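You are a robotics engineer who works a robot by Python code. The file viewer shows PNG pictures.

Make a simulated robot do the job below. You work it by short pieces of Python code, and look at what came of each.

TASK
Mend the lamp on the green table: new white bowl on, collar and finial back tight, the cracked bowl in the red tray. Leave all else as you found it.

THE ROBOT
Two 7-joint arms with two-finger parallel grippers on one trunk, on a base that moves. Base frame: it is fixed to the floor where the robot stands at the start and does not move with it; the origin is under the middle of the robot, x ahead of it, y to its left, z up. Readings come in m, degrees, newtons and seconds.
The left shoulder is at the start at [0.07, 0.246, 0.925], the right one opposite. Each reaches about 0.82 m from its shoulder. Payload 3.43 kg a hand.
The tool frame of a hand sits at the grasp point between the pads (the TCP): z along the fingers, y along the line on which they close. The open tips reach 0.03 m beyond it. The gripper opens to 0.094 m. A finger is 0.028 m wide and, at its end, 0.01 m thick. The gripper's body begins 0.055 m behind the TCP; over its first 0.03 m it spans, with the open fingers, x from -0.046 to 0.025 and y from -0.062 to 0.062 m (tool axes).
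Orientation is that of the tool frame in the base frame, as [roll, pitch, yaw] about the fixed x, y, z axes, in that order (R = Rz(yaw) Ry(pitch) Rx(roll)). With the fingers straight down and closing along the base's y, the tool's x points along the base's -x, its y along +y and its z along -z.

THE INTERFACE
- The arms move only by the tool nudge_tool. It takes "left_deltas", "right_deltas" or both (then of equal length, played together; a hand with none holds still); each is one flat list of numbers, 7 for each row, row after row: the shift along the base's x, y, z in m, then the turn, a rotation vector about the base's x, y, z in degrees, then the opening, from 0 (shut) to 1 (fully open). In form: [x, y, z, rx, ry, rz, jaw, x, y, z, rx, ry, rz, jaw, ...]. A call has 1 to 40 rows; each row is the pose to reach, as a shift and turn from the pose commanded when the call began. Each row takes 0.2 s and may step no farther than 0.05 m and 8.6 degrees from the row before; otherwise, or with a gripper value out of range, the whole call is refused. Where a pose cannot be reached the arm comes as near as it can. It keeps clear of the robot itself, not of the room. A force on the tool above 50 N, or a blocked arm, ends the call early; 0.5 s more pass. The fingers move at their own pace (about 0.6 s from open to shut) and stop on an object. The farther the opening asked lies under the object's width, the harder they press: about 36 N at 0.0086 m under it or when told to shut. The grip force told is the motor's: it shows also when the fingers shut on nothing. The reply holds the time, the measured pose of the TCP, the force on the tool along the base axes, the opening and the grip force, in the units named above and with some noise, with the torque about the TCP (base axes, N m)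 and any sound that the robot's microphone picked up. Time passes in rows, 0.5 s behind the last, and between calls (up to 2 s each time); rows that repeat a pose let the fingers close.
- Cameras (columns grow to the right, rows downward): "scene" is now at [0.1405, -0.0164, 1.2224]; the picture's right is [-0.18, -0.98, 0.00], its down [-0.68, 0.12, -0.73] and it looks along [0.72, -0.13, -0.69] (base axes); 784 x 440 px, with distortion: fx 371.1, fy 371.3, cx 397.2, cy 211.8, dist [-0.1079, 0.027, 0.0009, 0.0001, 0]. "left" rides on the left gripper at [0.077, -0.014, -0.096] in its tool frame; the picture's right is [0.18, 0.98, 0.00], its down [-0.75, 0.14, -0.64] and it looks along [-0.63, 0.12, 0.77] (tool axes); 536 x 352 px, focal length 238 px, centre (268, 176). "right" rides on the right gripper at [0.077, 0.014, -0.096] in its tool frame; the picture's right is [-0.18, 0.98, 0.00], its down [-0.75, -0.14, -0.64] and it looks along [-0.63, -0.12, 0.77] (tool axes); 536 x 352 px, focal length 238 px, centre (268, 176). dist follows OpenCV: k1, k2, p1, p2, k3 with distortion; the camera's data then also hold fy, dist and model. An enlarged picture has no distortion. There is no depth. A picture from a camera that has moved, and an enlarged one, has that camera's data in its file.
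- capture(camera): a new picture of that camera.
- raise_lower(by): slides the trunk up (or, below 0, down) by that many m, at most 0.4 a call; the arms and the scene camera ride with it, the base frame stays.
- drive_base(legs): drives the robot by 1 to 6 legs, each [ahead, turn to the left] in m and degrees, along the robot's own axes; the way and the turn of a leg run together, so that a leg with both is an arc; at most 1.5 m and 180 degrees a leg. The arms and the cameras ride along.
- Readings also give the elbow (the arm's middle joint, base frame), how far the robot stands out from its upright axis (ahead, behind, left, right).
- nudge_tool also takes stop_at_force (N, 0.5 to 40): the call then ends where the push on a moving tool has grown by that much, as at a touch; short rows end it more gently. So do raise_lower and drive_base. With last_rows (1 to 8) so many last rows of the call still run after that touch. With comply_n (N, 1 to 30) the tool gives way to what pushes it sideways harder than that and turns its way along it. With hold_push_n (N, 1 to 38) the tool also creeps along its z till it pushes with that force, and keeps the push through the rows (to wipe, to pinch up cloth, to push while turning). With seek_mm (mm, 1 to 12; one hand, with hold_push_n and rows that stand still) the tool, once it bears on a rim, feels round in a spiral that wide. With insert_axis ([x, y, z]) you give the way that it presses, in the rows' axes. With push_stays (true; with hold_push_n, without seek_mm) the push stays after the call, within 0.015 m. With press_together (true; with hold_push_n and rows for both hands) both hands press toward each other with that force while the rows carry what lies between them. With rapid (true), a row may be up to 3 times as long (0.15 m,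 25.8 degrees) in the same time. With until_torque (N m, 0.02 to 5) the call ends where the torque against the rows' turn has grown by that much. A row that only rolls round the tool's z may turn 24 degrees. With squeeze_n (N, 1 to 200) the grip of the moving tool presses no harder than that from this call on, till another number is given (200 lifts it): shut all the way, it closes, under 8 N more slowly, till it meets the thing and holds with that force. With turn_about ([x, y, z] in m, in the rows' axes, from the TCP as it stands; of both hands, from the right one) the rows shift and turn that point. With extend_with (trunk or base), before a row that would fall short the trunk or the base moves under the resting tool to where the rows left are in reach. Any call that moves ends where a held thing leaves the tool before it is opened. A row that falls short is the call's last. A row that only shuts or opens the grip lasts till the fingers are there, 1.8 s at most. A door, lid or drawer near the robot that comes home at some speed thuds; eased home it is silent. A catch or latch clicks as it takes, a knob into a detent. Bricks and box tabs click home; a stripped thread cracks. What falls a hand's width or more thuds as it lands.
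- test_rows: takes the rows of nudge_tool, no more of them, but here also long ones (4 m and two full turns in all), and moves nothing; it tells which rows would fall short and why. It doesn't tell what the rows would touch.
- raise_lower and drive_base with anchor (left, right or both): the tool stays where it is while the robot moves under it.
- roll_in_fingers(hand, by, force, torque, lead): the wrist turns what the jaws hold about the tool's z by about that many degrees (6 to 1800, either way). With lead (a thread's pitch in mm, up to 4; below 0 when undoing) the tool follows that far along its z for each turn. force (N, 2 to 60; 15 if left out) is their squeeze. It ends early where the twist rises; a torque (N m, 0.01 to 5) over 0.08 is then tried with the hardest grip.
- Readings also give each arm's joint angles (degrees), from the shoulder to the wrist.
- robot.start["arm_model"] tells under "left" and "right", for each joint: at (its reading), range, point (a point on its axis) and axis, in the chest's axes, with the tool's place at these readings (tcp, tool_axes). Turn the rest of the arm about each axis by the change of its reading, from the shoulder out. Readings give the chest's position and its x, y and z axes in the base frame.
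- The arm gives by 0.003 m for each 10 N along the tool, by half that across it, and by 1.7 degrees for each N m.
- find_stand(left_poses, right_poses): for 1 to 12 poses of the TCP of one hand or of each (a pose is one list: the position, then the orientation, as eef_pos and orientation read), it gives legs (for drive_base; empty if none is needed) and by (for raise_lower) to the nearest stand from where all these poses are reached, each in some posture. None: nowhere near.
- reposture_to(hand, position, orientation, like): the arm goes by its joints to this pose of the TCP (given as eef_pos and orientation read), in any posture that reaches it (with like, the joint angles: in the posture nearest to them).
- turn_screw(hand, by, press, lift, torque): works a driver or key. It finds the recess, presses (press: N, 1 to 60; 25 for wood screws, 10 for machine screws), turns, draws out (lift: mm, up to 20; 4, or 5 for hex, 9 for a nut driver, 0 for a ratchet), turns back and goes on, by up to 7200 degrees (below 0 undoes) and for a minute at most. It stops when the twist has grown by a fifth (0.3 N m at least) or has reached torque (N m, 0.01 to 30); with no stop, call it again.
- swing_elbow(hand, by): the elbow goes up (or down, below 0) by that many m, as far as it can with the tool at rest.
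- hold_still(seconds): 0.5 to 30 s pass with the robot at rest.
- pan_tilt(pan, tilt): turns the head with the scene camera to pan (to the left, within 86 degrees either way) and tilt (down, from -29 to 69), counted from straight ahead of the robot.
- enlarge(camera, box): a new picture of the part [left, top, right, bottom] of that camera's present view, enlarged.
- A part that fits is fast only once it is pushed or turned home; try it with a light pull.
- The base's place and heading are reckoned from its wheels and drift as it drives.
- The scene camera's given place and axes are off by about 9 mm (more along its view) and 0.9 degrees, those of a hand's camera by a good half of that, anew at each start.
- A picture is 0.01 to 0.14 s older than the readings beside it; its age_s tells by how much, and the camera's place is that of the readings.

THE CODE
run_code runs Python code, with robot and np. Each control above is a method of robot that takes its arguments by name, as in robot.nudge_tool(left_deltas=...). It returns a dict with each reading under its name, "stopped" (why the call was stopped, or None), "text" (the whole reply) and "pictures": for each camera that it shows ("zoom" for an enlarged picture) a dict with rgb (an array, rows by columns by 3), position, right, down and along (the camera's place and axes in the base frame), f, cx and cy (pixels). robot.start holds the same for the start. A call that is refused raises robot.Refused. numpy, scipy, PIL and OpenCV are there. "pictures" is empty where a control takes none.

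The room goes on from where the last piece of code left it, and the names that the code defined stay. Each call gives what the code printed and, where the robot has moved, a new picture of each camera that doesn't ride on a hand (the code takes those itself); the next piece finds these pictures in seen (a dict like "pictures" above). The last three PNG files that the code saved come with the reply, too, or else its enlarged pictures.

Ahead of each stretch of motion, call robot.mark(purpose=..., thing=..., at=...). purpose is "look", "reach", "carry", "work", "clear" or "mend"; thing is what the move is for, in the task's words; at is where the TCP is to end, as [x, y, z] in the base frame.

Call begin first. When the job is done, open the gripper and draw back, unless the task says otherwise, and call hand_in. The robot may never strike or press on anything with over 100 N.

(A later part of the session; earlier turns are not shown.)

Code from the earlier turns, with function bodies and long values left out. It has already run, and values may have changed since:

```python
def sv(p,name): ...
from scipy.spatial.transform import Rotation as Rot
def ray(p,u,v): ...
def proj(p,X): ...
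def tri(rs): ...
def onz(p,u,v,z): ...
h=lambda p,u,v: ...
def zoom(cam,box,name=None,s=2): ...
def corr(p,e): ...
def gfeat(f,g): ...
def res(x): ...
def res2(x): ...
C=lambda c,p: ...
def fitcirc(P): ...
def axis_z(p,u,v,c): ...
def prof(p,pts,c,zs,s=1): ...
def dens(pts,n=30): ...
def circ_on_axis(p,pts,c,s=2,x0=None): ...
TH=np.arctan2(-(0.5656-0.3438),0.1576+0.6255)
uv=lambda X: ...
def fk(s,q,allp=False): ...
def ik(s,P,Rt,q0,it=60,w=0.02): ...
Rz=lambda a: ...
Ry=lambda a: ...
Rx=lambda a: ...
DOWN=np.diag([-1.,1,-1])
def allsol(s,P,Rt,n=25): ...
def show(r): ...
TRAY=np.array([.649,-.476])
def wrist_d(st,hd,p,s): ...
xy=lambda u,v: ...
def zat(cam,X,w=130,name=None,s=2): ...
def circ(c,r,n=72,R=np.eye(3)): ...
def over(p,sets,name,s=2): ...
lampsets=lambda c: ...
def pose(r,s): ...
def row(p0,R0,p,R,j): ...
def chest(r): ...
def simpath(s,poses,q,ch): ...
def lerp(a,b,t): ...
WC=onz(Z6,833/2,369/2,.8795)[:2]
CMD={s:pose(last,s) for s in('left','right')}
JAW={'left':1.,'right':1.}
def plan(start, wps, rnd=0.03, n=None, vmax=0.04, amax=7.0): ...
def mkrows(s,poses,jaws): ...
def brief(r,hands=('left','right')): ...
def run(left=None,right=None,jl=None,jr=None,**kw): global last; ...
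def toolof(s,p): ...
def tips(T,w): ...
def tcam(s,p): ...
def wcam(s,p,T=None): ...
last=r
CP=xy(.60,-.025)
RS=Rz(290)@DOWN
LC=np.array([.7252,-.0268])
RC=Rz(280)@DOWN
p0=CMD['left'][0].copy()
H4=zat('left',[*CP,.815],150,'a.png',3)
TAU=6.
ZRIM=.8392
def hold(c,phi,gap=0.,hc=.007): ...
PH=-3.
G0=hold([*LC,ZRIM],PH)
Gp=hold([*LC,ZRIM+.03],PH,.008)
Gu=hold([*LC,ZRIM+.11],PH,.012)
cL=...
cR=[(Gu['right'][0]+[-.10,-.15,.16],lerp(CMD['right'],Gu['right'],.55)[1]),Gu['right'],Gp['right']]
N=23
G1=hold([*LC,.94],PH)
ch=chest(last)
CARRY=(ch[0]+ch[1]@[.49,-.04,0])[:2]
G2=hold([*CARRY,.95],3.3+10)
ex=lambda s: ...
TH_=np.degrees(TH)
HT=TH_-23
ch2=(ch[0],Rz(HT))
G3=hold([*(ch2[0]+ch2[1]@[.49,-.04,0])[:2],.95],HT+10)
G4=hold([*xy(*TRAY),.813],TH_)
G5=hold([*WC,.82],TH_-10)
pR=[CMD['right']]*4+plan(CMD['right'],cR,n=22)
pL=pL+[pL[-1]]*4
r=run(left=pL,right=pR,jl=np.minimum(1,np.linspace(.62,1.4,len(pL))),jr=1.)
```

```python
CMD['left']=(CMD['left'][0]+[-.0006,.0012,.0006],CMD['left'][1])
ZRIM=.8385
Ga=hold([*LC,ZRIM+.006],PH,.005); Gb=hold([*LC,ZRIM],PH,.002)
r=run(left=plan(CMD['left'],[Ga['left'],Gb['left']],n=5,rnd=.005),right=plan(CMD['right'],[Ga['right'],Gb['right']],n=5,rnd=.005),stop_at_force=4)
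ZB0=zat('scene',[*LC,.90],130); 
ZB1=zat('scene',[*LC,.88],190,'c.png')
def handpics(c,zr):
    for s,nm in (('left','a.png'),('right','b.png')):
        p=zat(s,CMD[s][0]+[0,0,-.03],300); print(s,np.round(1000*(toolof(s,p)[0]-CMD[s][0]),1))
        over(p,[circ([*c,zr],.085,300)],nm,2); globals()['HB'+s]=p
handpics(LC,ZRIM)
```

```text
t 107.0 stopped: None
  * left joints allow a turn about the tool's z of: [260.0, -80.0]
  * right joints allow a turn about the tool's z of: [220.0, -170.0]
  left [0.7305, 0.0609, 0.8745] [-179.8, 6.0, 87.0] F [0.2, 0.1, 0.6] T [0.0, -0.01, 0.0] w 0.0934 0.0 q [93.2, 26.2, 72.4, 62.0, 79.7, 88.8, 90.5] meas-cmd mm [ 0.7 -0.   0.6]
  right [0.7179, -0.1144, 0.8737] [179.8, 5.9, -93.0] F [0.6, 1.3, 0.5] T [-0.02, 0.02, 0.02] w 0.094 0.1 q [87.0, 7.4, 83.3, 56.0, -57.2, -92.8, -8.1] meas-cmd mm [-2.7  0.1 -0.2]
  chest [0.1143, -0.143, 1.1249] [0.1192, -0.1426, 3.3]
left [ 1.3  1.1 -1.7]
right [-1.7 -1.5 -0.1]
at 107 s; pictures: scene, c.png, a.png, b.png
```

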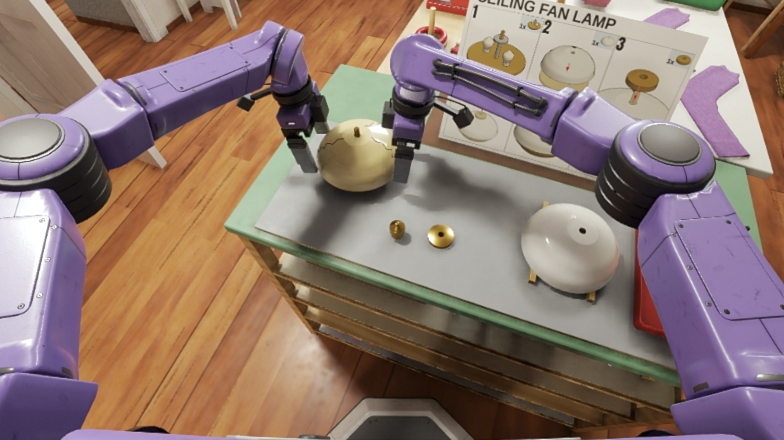

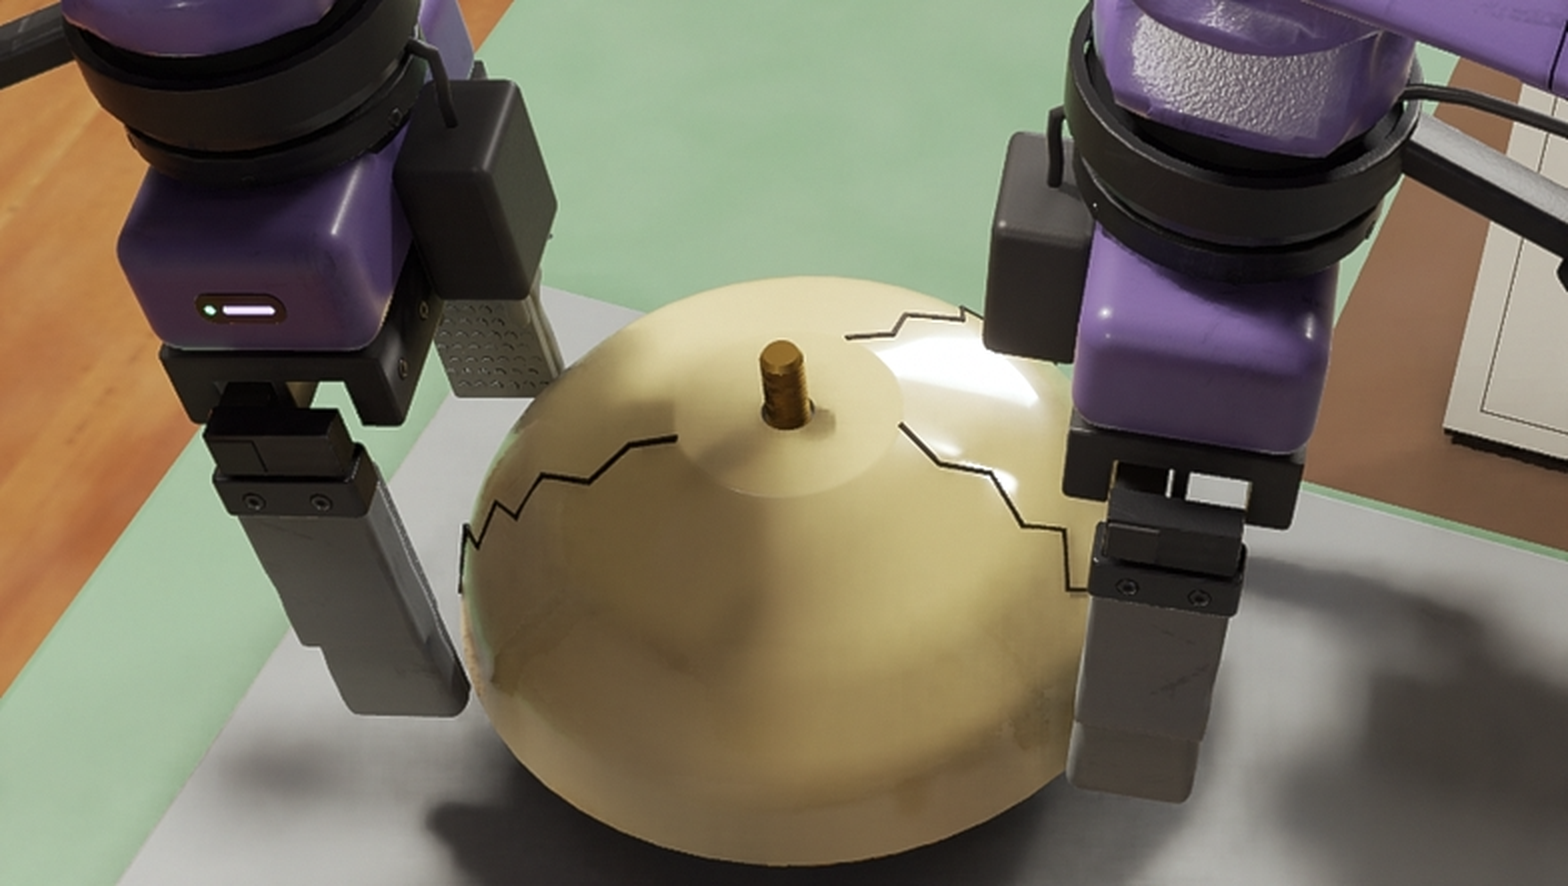

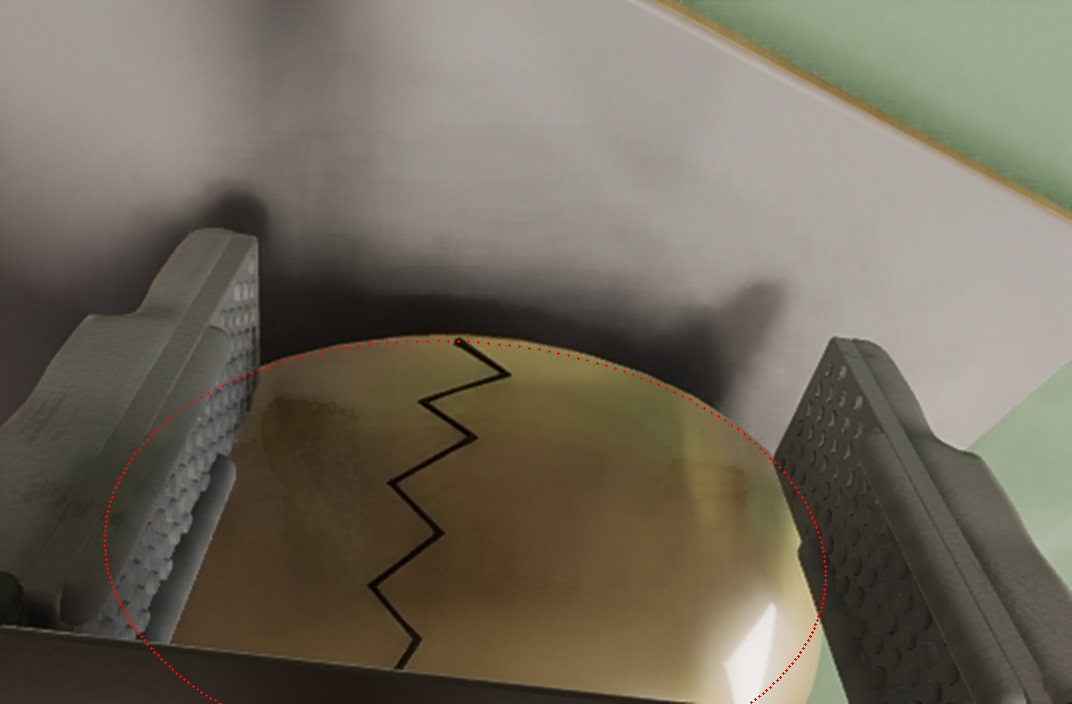

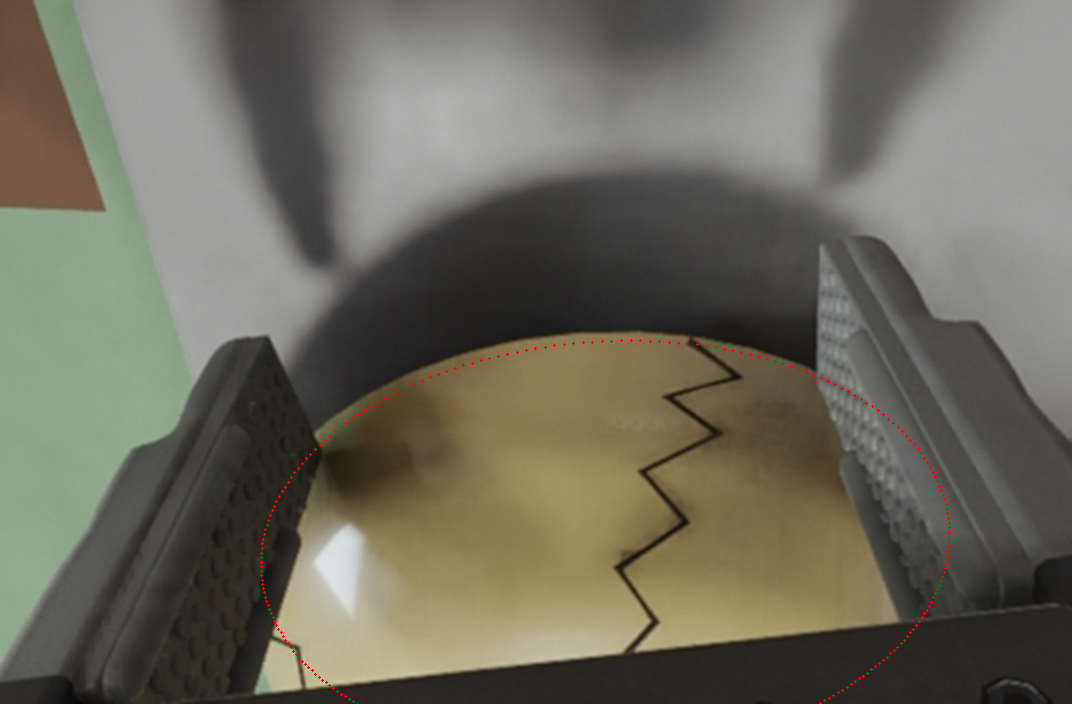

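```python
def mid(): return (CMD['left'][0]+CMD['right'][0])/2
def sync(r):
    for s in('left','right'):
        p=C(s,robot.capture(camera=s)['pictures'][s]); a=toolof(s,p); b=pose(r,s); CMD[s]=lerp(a,b,.5)
def both(deltas,F=10,dl=(0,0,0),dr=(0,0,0),**kw):
    # deltas: list of (dx,dy,dz,yaw) of the middle
    global last
    rl=[];rr=[]
    for d in deltas:
        rot=[0,0,d[3]] if len(d)==4 else list(d[3:6])
        rl+=[*map(float,np.array(d[:3])+dl),*map(float,rot),1.]; rr+=[*map(float,np.array(d[:3])+dr),*map(float,rot),1.]
    r=robot.nudge_tool(left_deltas=rl,right_deltas=rr,hold_push_n=F,press_together=True,turn_about=[float(x) for x in mid()-CMD['right'][0]],**kw)
    last=r; brief(r); sync(r); print('mid',mid(),'span',CMD['left'][0]-CMD['right'][0],np.linalg.norm(CMD['left'][0]-CMD['right'][0])); return r
robot.mark(purpose='reach',thing='cracked bowl',at=[float(x) for x in G0['right'][0]])
r=both([(0,0,0,0)]*4,dl=(-.0007,0,0),dr=(.0015,0,0))
ZB1=zat('scene',[*LC,.88],190,'c.png'); handpics(LC,ZRIM)
```

```text
t 108.0 stopped: None
  * left joints allow a turn about the tool's z of: [260.0, -80.0]
  * right joints allow a turn about the tool's z of: [210.0, -170.0]
  left [0.7296, 0.0573, 0.8724] [-179.9, 5.2, 86.9] F [-1.2, 11.6, -0.7] T [0.37, -0.03, -0.1] w 0.0936 1.6 q [93.3, 25.6, 72.2, 62.3, 79.2, 88.9, 91.4] meas-cmd mm [-0.2 -3.6 -1.5]
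  right [0.7213, -0.1091, 0.8738] [-179.9, 5.2, -93.4] F [0.4, -11.3, 1.0] T [-0.3, 0.01, -0.24] w 0.094 0.1 q [87.0, 5.4, 82.9, 53.2, -56.9, -93.3, -8.1] meas-cmd mm [ 0.7  5.4 -0.1]
  chest [0.1153, -0.1429, 1.1264] [0.1192, -0.1426, 3.3]
mid [ 0.7256 -0.026   0.8737] span [ 0.0086  0.1672 -0.0017] 0.16744026588891536
left [0.3 0.3 0.4]
right [ 0.  -0.5  0.7]
at 108 s; pictures: scene, c.png, a.png, b.png
```

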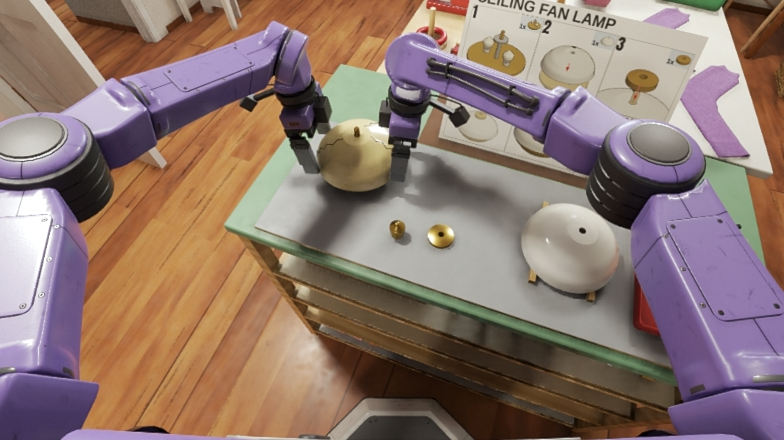

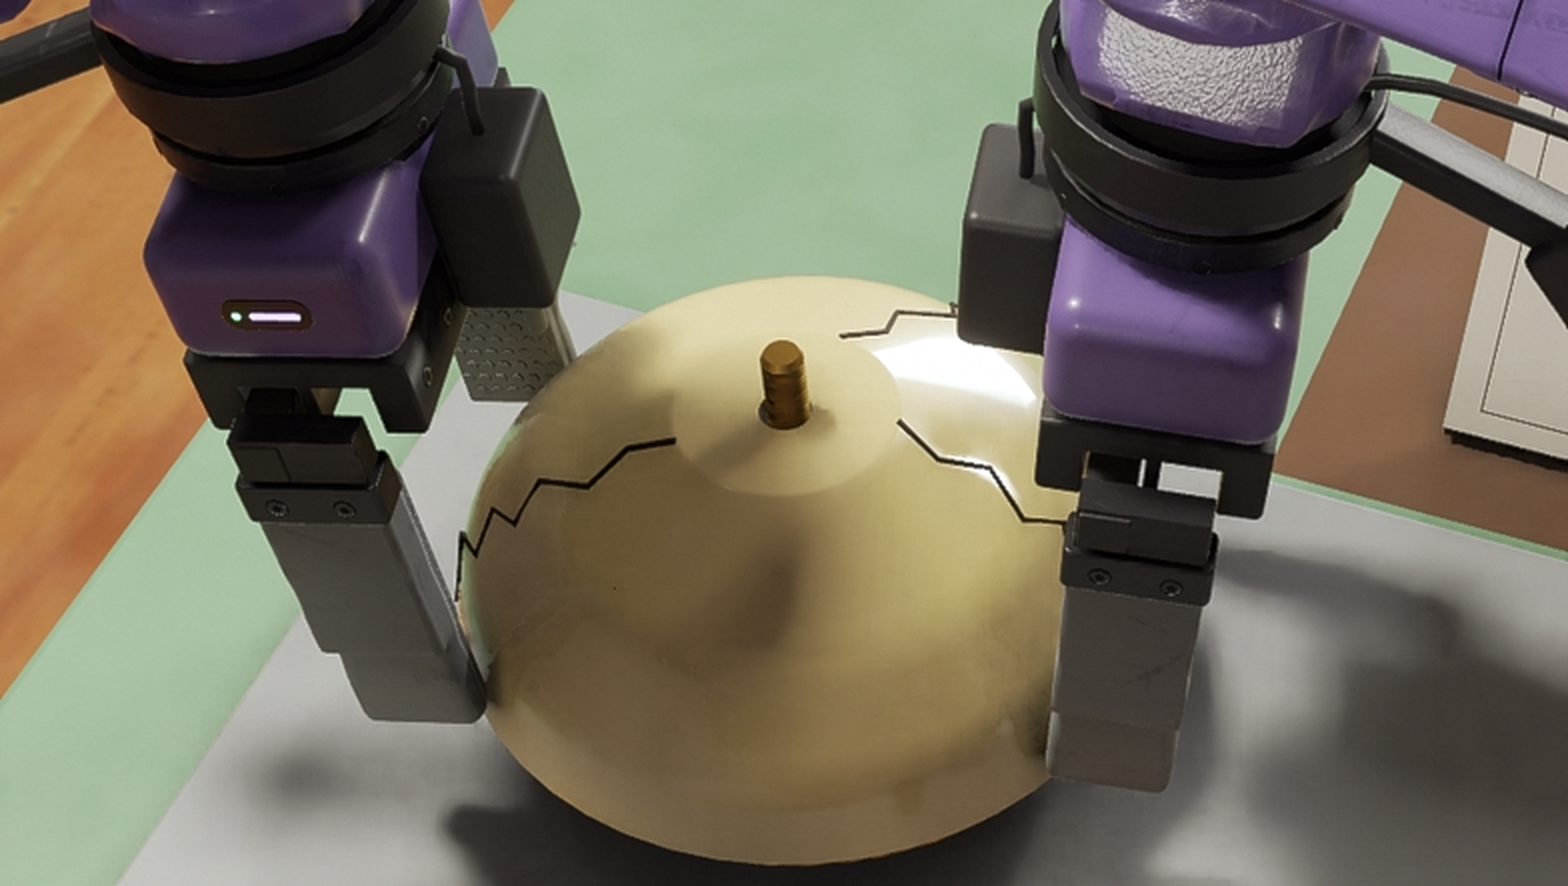

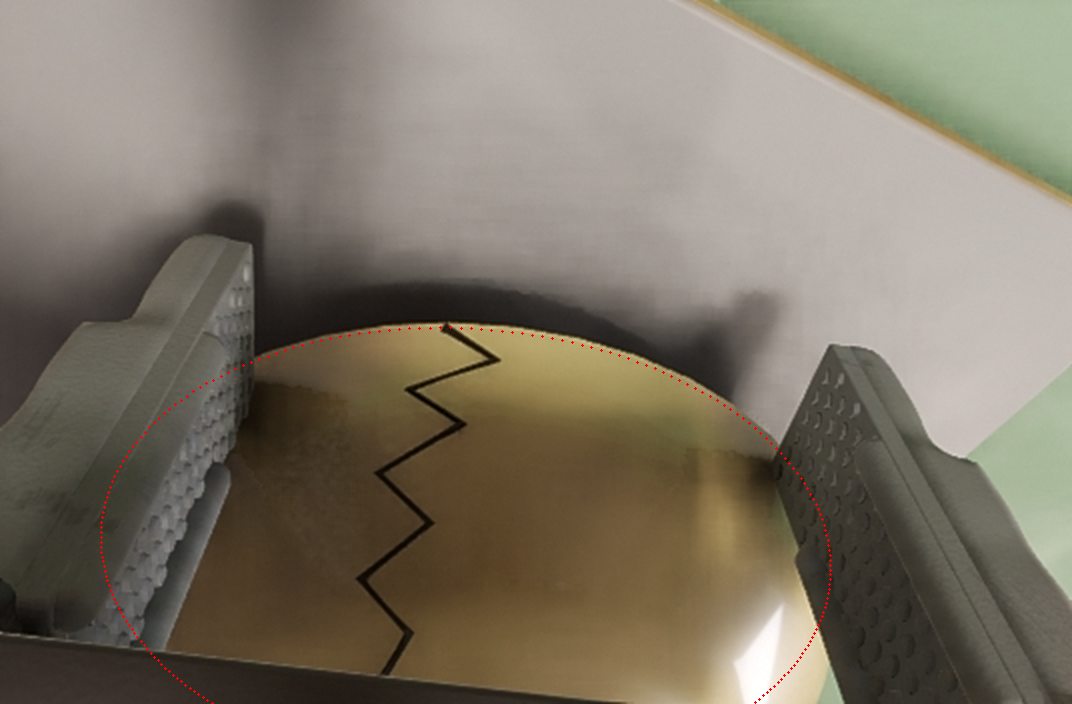

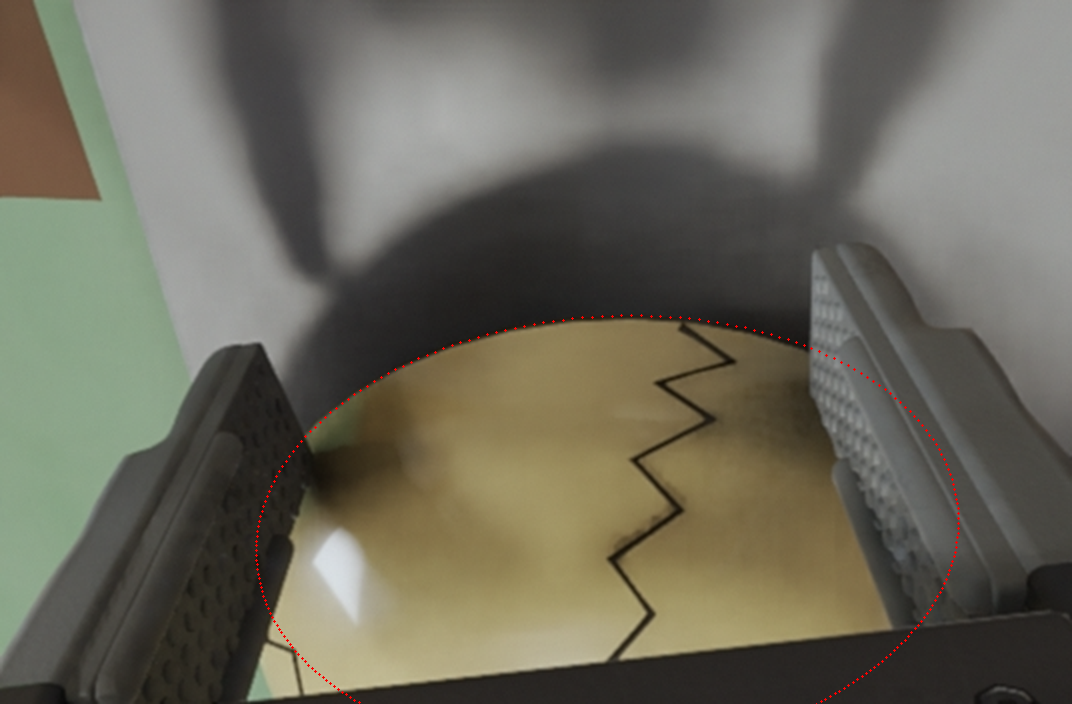

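```python
M0=mid().copy(); HL0,HR0=HBleft,HBright
robot.mark(purpose='carry',thing='cracked bowl',at=[float(x) for x in G4['right'][0]])
r=both([(0,0,z,0) for z in (.002,.005,.009,.012)],F=12)
ZB2=zat('scene',[*LC,.88],190,'c.png'); handpics(LC,ZRIM+.012)
```

```text
t 109.3 stopped: None
  * left joints allow a turn about the tool's z of: [260.0, -80.0]
  * right joints allow a turn about the tool's z of: [210.0, -170.0]
  left [0.7321, 0.0559, 0.8834] [-179.9, 5.0, 86.9] F [-0.5, 11.9, -1.3] T [0.37, 0.02, -0.08] w 0.0939 2.2 q [94.6, 25.8, 72.1, 62.9, 79.2, 90.0, 91.3] meas-cmd mm [ 2.2 -1.7 10.6]
  right [0.7214, -0.1089, 0.8835] [180.0, 4.9, -93.4] F [1.3, -10.8, -2.2] T [-0.35, 0.01, -0.18] w 0.094 0.0 q [88.2, 5.4, 82.8, 53.5, -55.7, -94.5, -7.5] meas-cmd mm [0.1 0.7 9. ]
  chest [0.1154, -0.143, 1.1259] [0.1192, -0.1426, 3.3]
mid [ 0.7264 -0.0263  0.8835] span [ 0.0102  0.1656 -0.0006] 0.16588948389605193
left [-0.6  0.6 -0.2]
right [-0.1 -0.2  0.3]
at 109 s; pictures: scene, c.png, a.png, b.png
```

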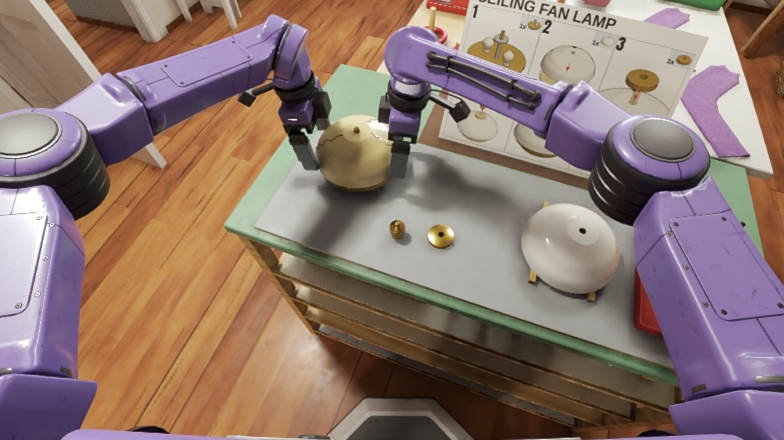

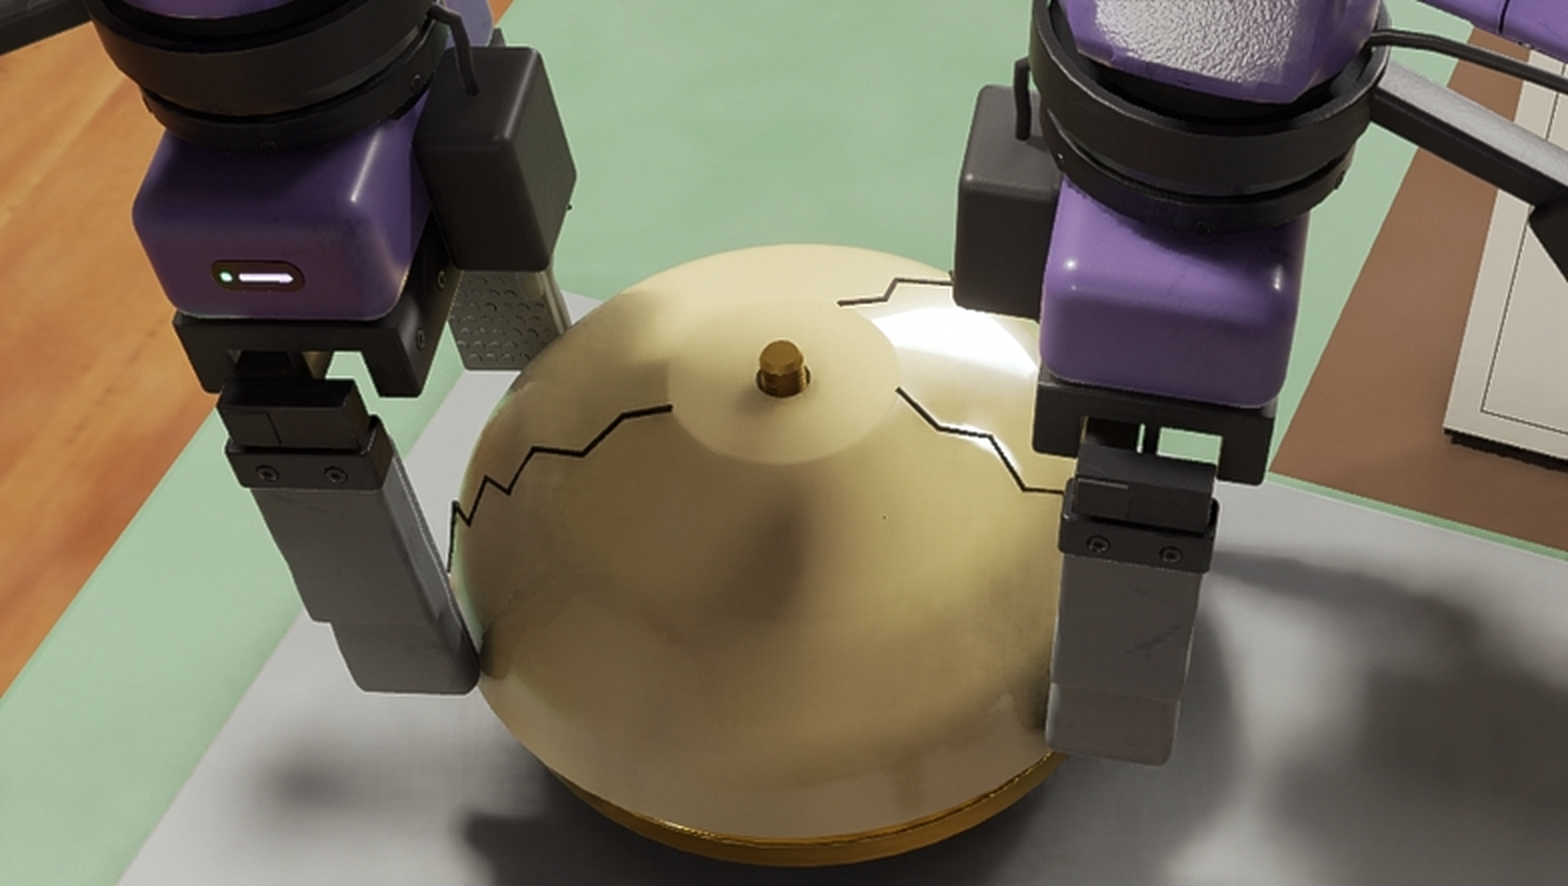

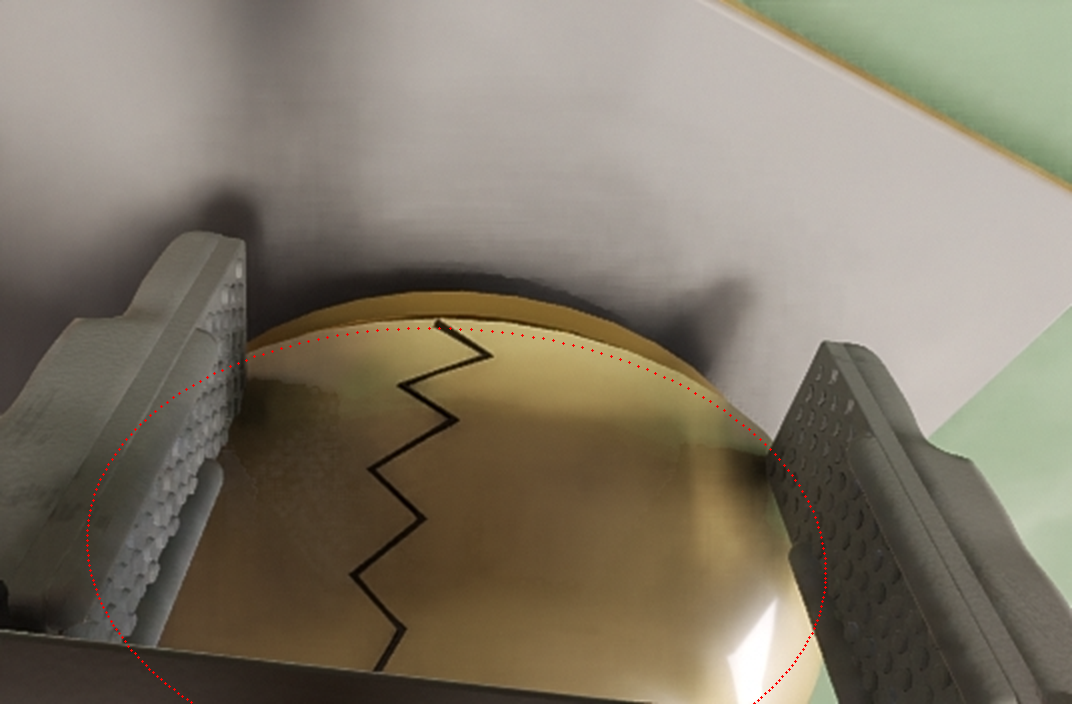

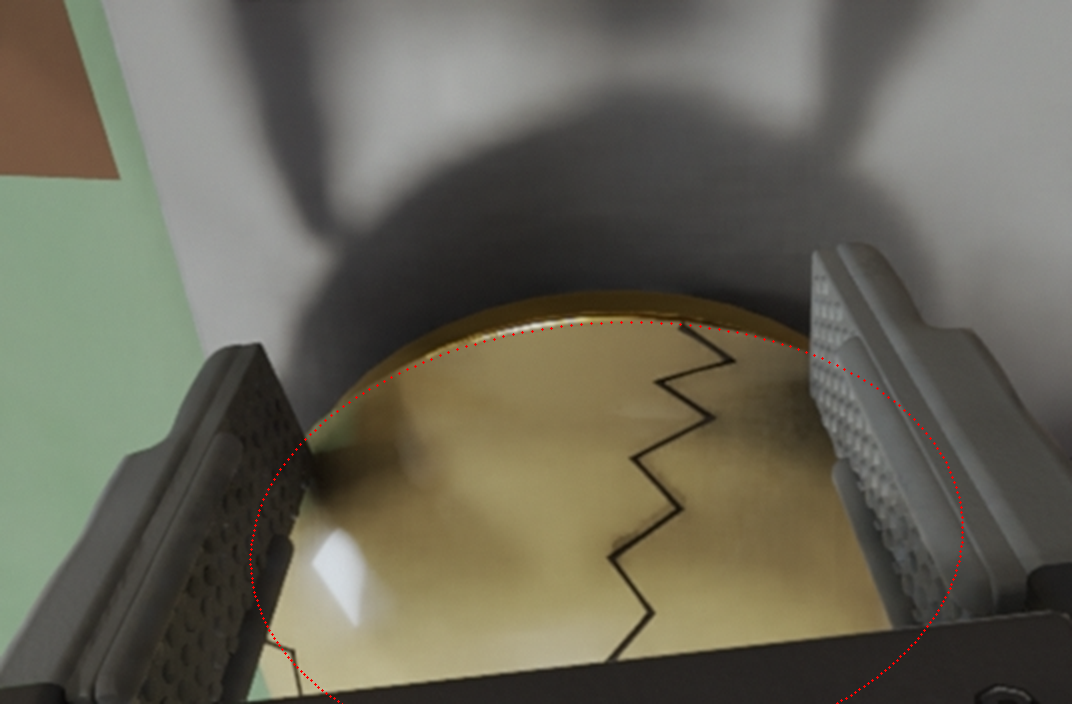

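```python
def cpath(wps,vmax=.022,rnd=.02,amax=3,n=None):
    ps=plan((np.zeros(3),np.eye(3)),[(np.array(w[:3],float),Rz(w[3])) for w in wps],rnd=rnd,vmax=vmax,amax=amax,n=n)
    return [(*p,Rot.from_matrix(R).as_rotvec(degrees=True)[2]) for p,R in ps]
M1=mid().copy(); d=CARRY-M1[:2]; print(d)
pp=[(0,0,.003,0),(0,0,.007,0),(0,0,.013,0)]+[(a,b,c+.013,y) for a,b,c,y in cpath([(0,0,.085,0),(d[0],d[1],.085,12)])[1:]]
print(np.array(pp))
r=both(pp,F=12)
ZB3=zat('scene',[*LC,.88],190,'c.png'); handpics(mid()[:2],mid()[2]-.0355)
```

```text
[-0.1207 -0.1294]
[[ 0.      0.      0.003   0.    ]
 [ 0.      0.      0.007   0.    ]
 [ 0.      0.      0.013   0.    ]
 [ 0.      0.      0.0258  0.    ]
 [ 0.      0.      0.0418  0.    ]
 [ 0.      0.      0.0621  0.    ]
 [-0.0003 -0.0004  0.0821  0.    ]
 [-0.0057 -0.0061  0.0947  0.343 ]
 [-0.0174 -0.0187  0.098   1.7307]
 [-0.0314 -0.0336  0.098   3.1184]
 [-0.0453 -0.0486  0.098   4.5062]
 [-0.0593 -0.0636  0.098   5.8939]
 [-0.0733 -0.0785  0.098   7.2817]
 [-0.0872 -0.0935  0.098   8.6694]
 [-0.1011 -0.1084  0.098  10.0485]
 [-0.112  -0.1201  0.098  11.1327]
 [-0.1185 -0.1271  0.098  11.7832]
 [-0.1207 -0.1294  0.098  12.    ]]
t 113.4 stopped: None
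  * left joints allow a turn about the tool's z of: [300.0, -40.0]
  * right joints allow a turn about the tool's z of: [250.0, -200.0]
  left [0.595, -0.0869, 0.983] [179.8, 6.1, 99.3] F [-0.9, -1.2, -0.3] T [-0.04, 0.01, 0.0] w 0.0932 0.0 q [106.0, 26.8, 79.2, 97.7, 76.8, 94.3, 136.3] meas-cmd mm [-136.5 -143.4   99.8]
  right [0.6162, -0.2257, 0.9832] [-179.7, 6.2, -81.0] F [0.7, 0.3, 0.1] T [0.02, 0.02, 0.01] w 0.094 0.0 q [104.5, 39.4, 80.3, 101.0, -45.3, -98.9, -5.5] meas-cmd mm [-105.1 -116.6   99.4]
  chest [0.115, -0.1433, 1.1259] [0.1192, -0.1426, 3.3]
mid [ 0.6051 -0.1562  0.9834] span [-0.0205  0.1389  0.    ] 0.14042988739318318
left [-0.2  0.2  0.4]
right [-0.9  0.   0.1]
at 113 s; pictures: scene, c.png, a.png, b.png
```

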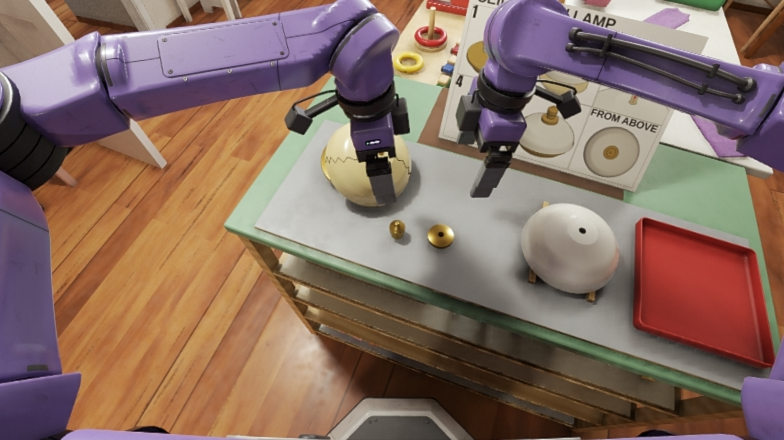

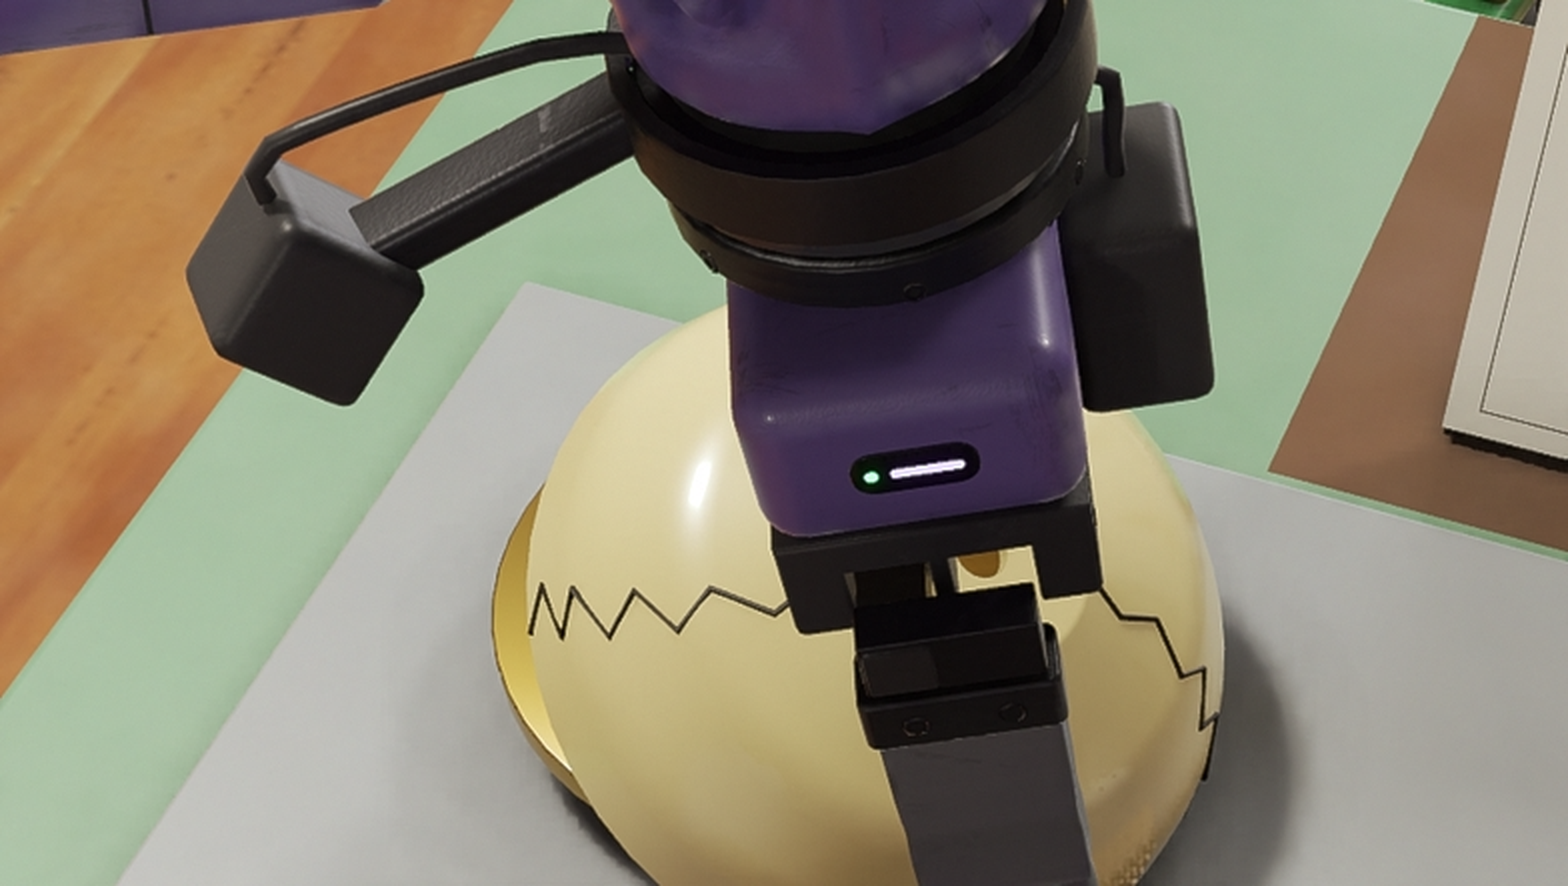

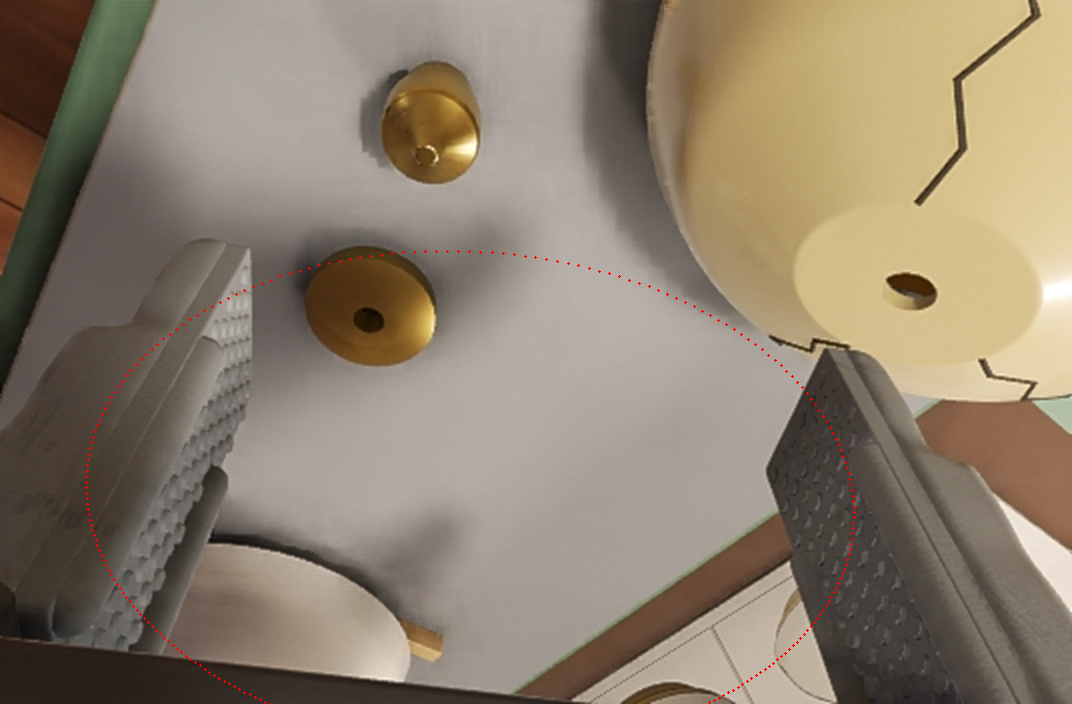

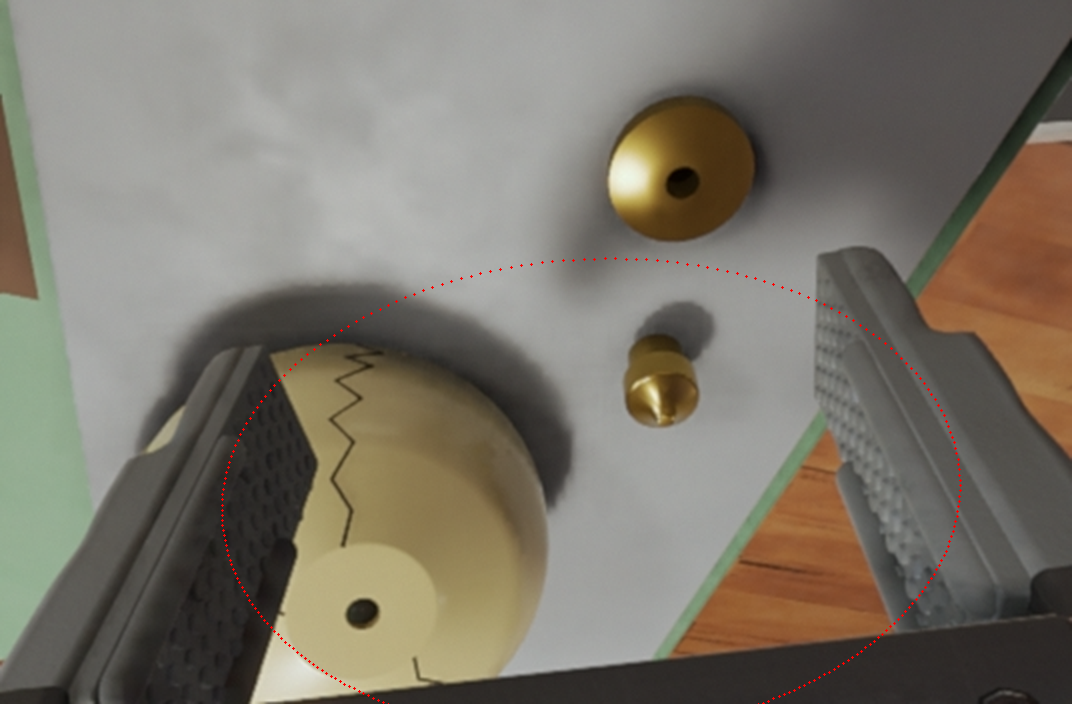

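```python
print(last['text'])
PM={}
for s,nm in (('left','a.png'),('right','b.png')):
    PM[s]=C(s,robot.capture(camera=s)['pictures'][s])
PM['lz']=C('left',zoom('left',[270,0,536,175],'a.png',3))
PM['rz']=zat('right',[LC[0]-.02,LC[1]-.04,.85],200,'b.png',3)
PM['sz']=zat('scene',[LC[0]-.02,LC[1]-.02,.86],190,'c.png')
```

```text
time_s: 113.4
left_eef_pos: [0.595, -0.0869, 0.983]
left_orientation: [179.8, 6.1, 99.3]
left_contact_force: [-0.9, -1.2, -0.3]
left_wrist_torque: [-0.04, 0.01, 0.0]
left_gripper_width: 0.0932
left_finger_force: 0.0
left_joint angles: [106.0, 26.8, 79.2, 97.7, 76.8, 94.3, 136.3]
left_elbow: [0.4265, 0.2267, 1.1954]
right_eef_pos: [0.6162, -0.2257, 0.9832]
right_orientation: [-179.7, 6.2, -81.0]
right_contact_force: [0.7, 0.3, 0.1]
right_wrist_torque: [0.02, 0.02, 0.01]
right_gripper_width: 0.094
right_finger_force: 0.0
right_joint angles: [104.5, 39.4, 80.3, 101.0, -45.3, -98.9, -5.5]
right_elbow: [0.4395, -0.5362, 1.1817]
left joints allow a turn about the tool's z of: [300.0, -40.0]
right joints allow a turn about the tool's z of: [250.0, -200.0]
trunk travel left (down, up): [-0.705, 0.135]
robot x, y, heading: [0.1192, -0.1426, 3.3]
stands out: [0.559, 0.272, 0.418, 0.477]
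chest position: [0.115, -0.1433, 1.1259]
chest axes: [[0.9984, 0.056, -0.0001], [-0.056, 0.9984, 0.0001], [0.0001, -0.0001, 1.0]]
head pan, tilt: [0.0, 56.9]
at 113 s; pictures: a.png, b.png, c.png
```

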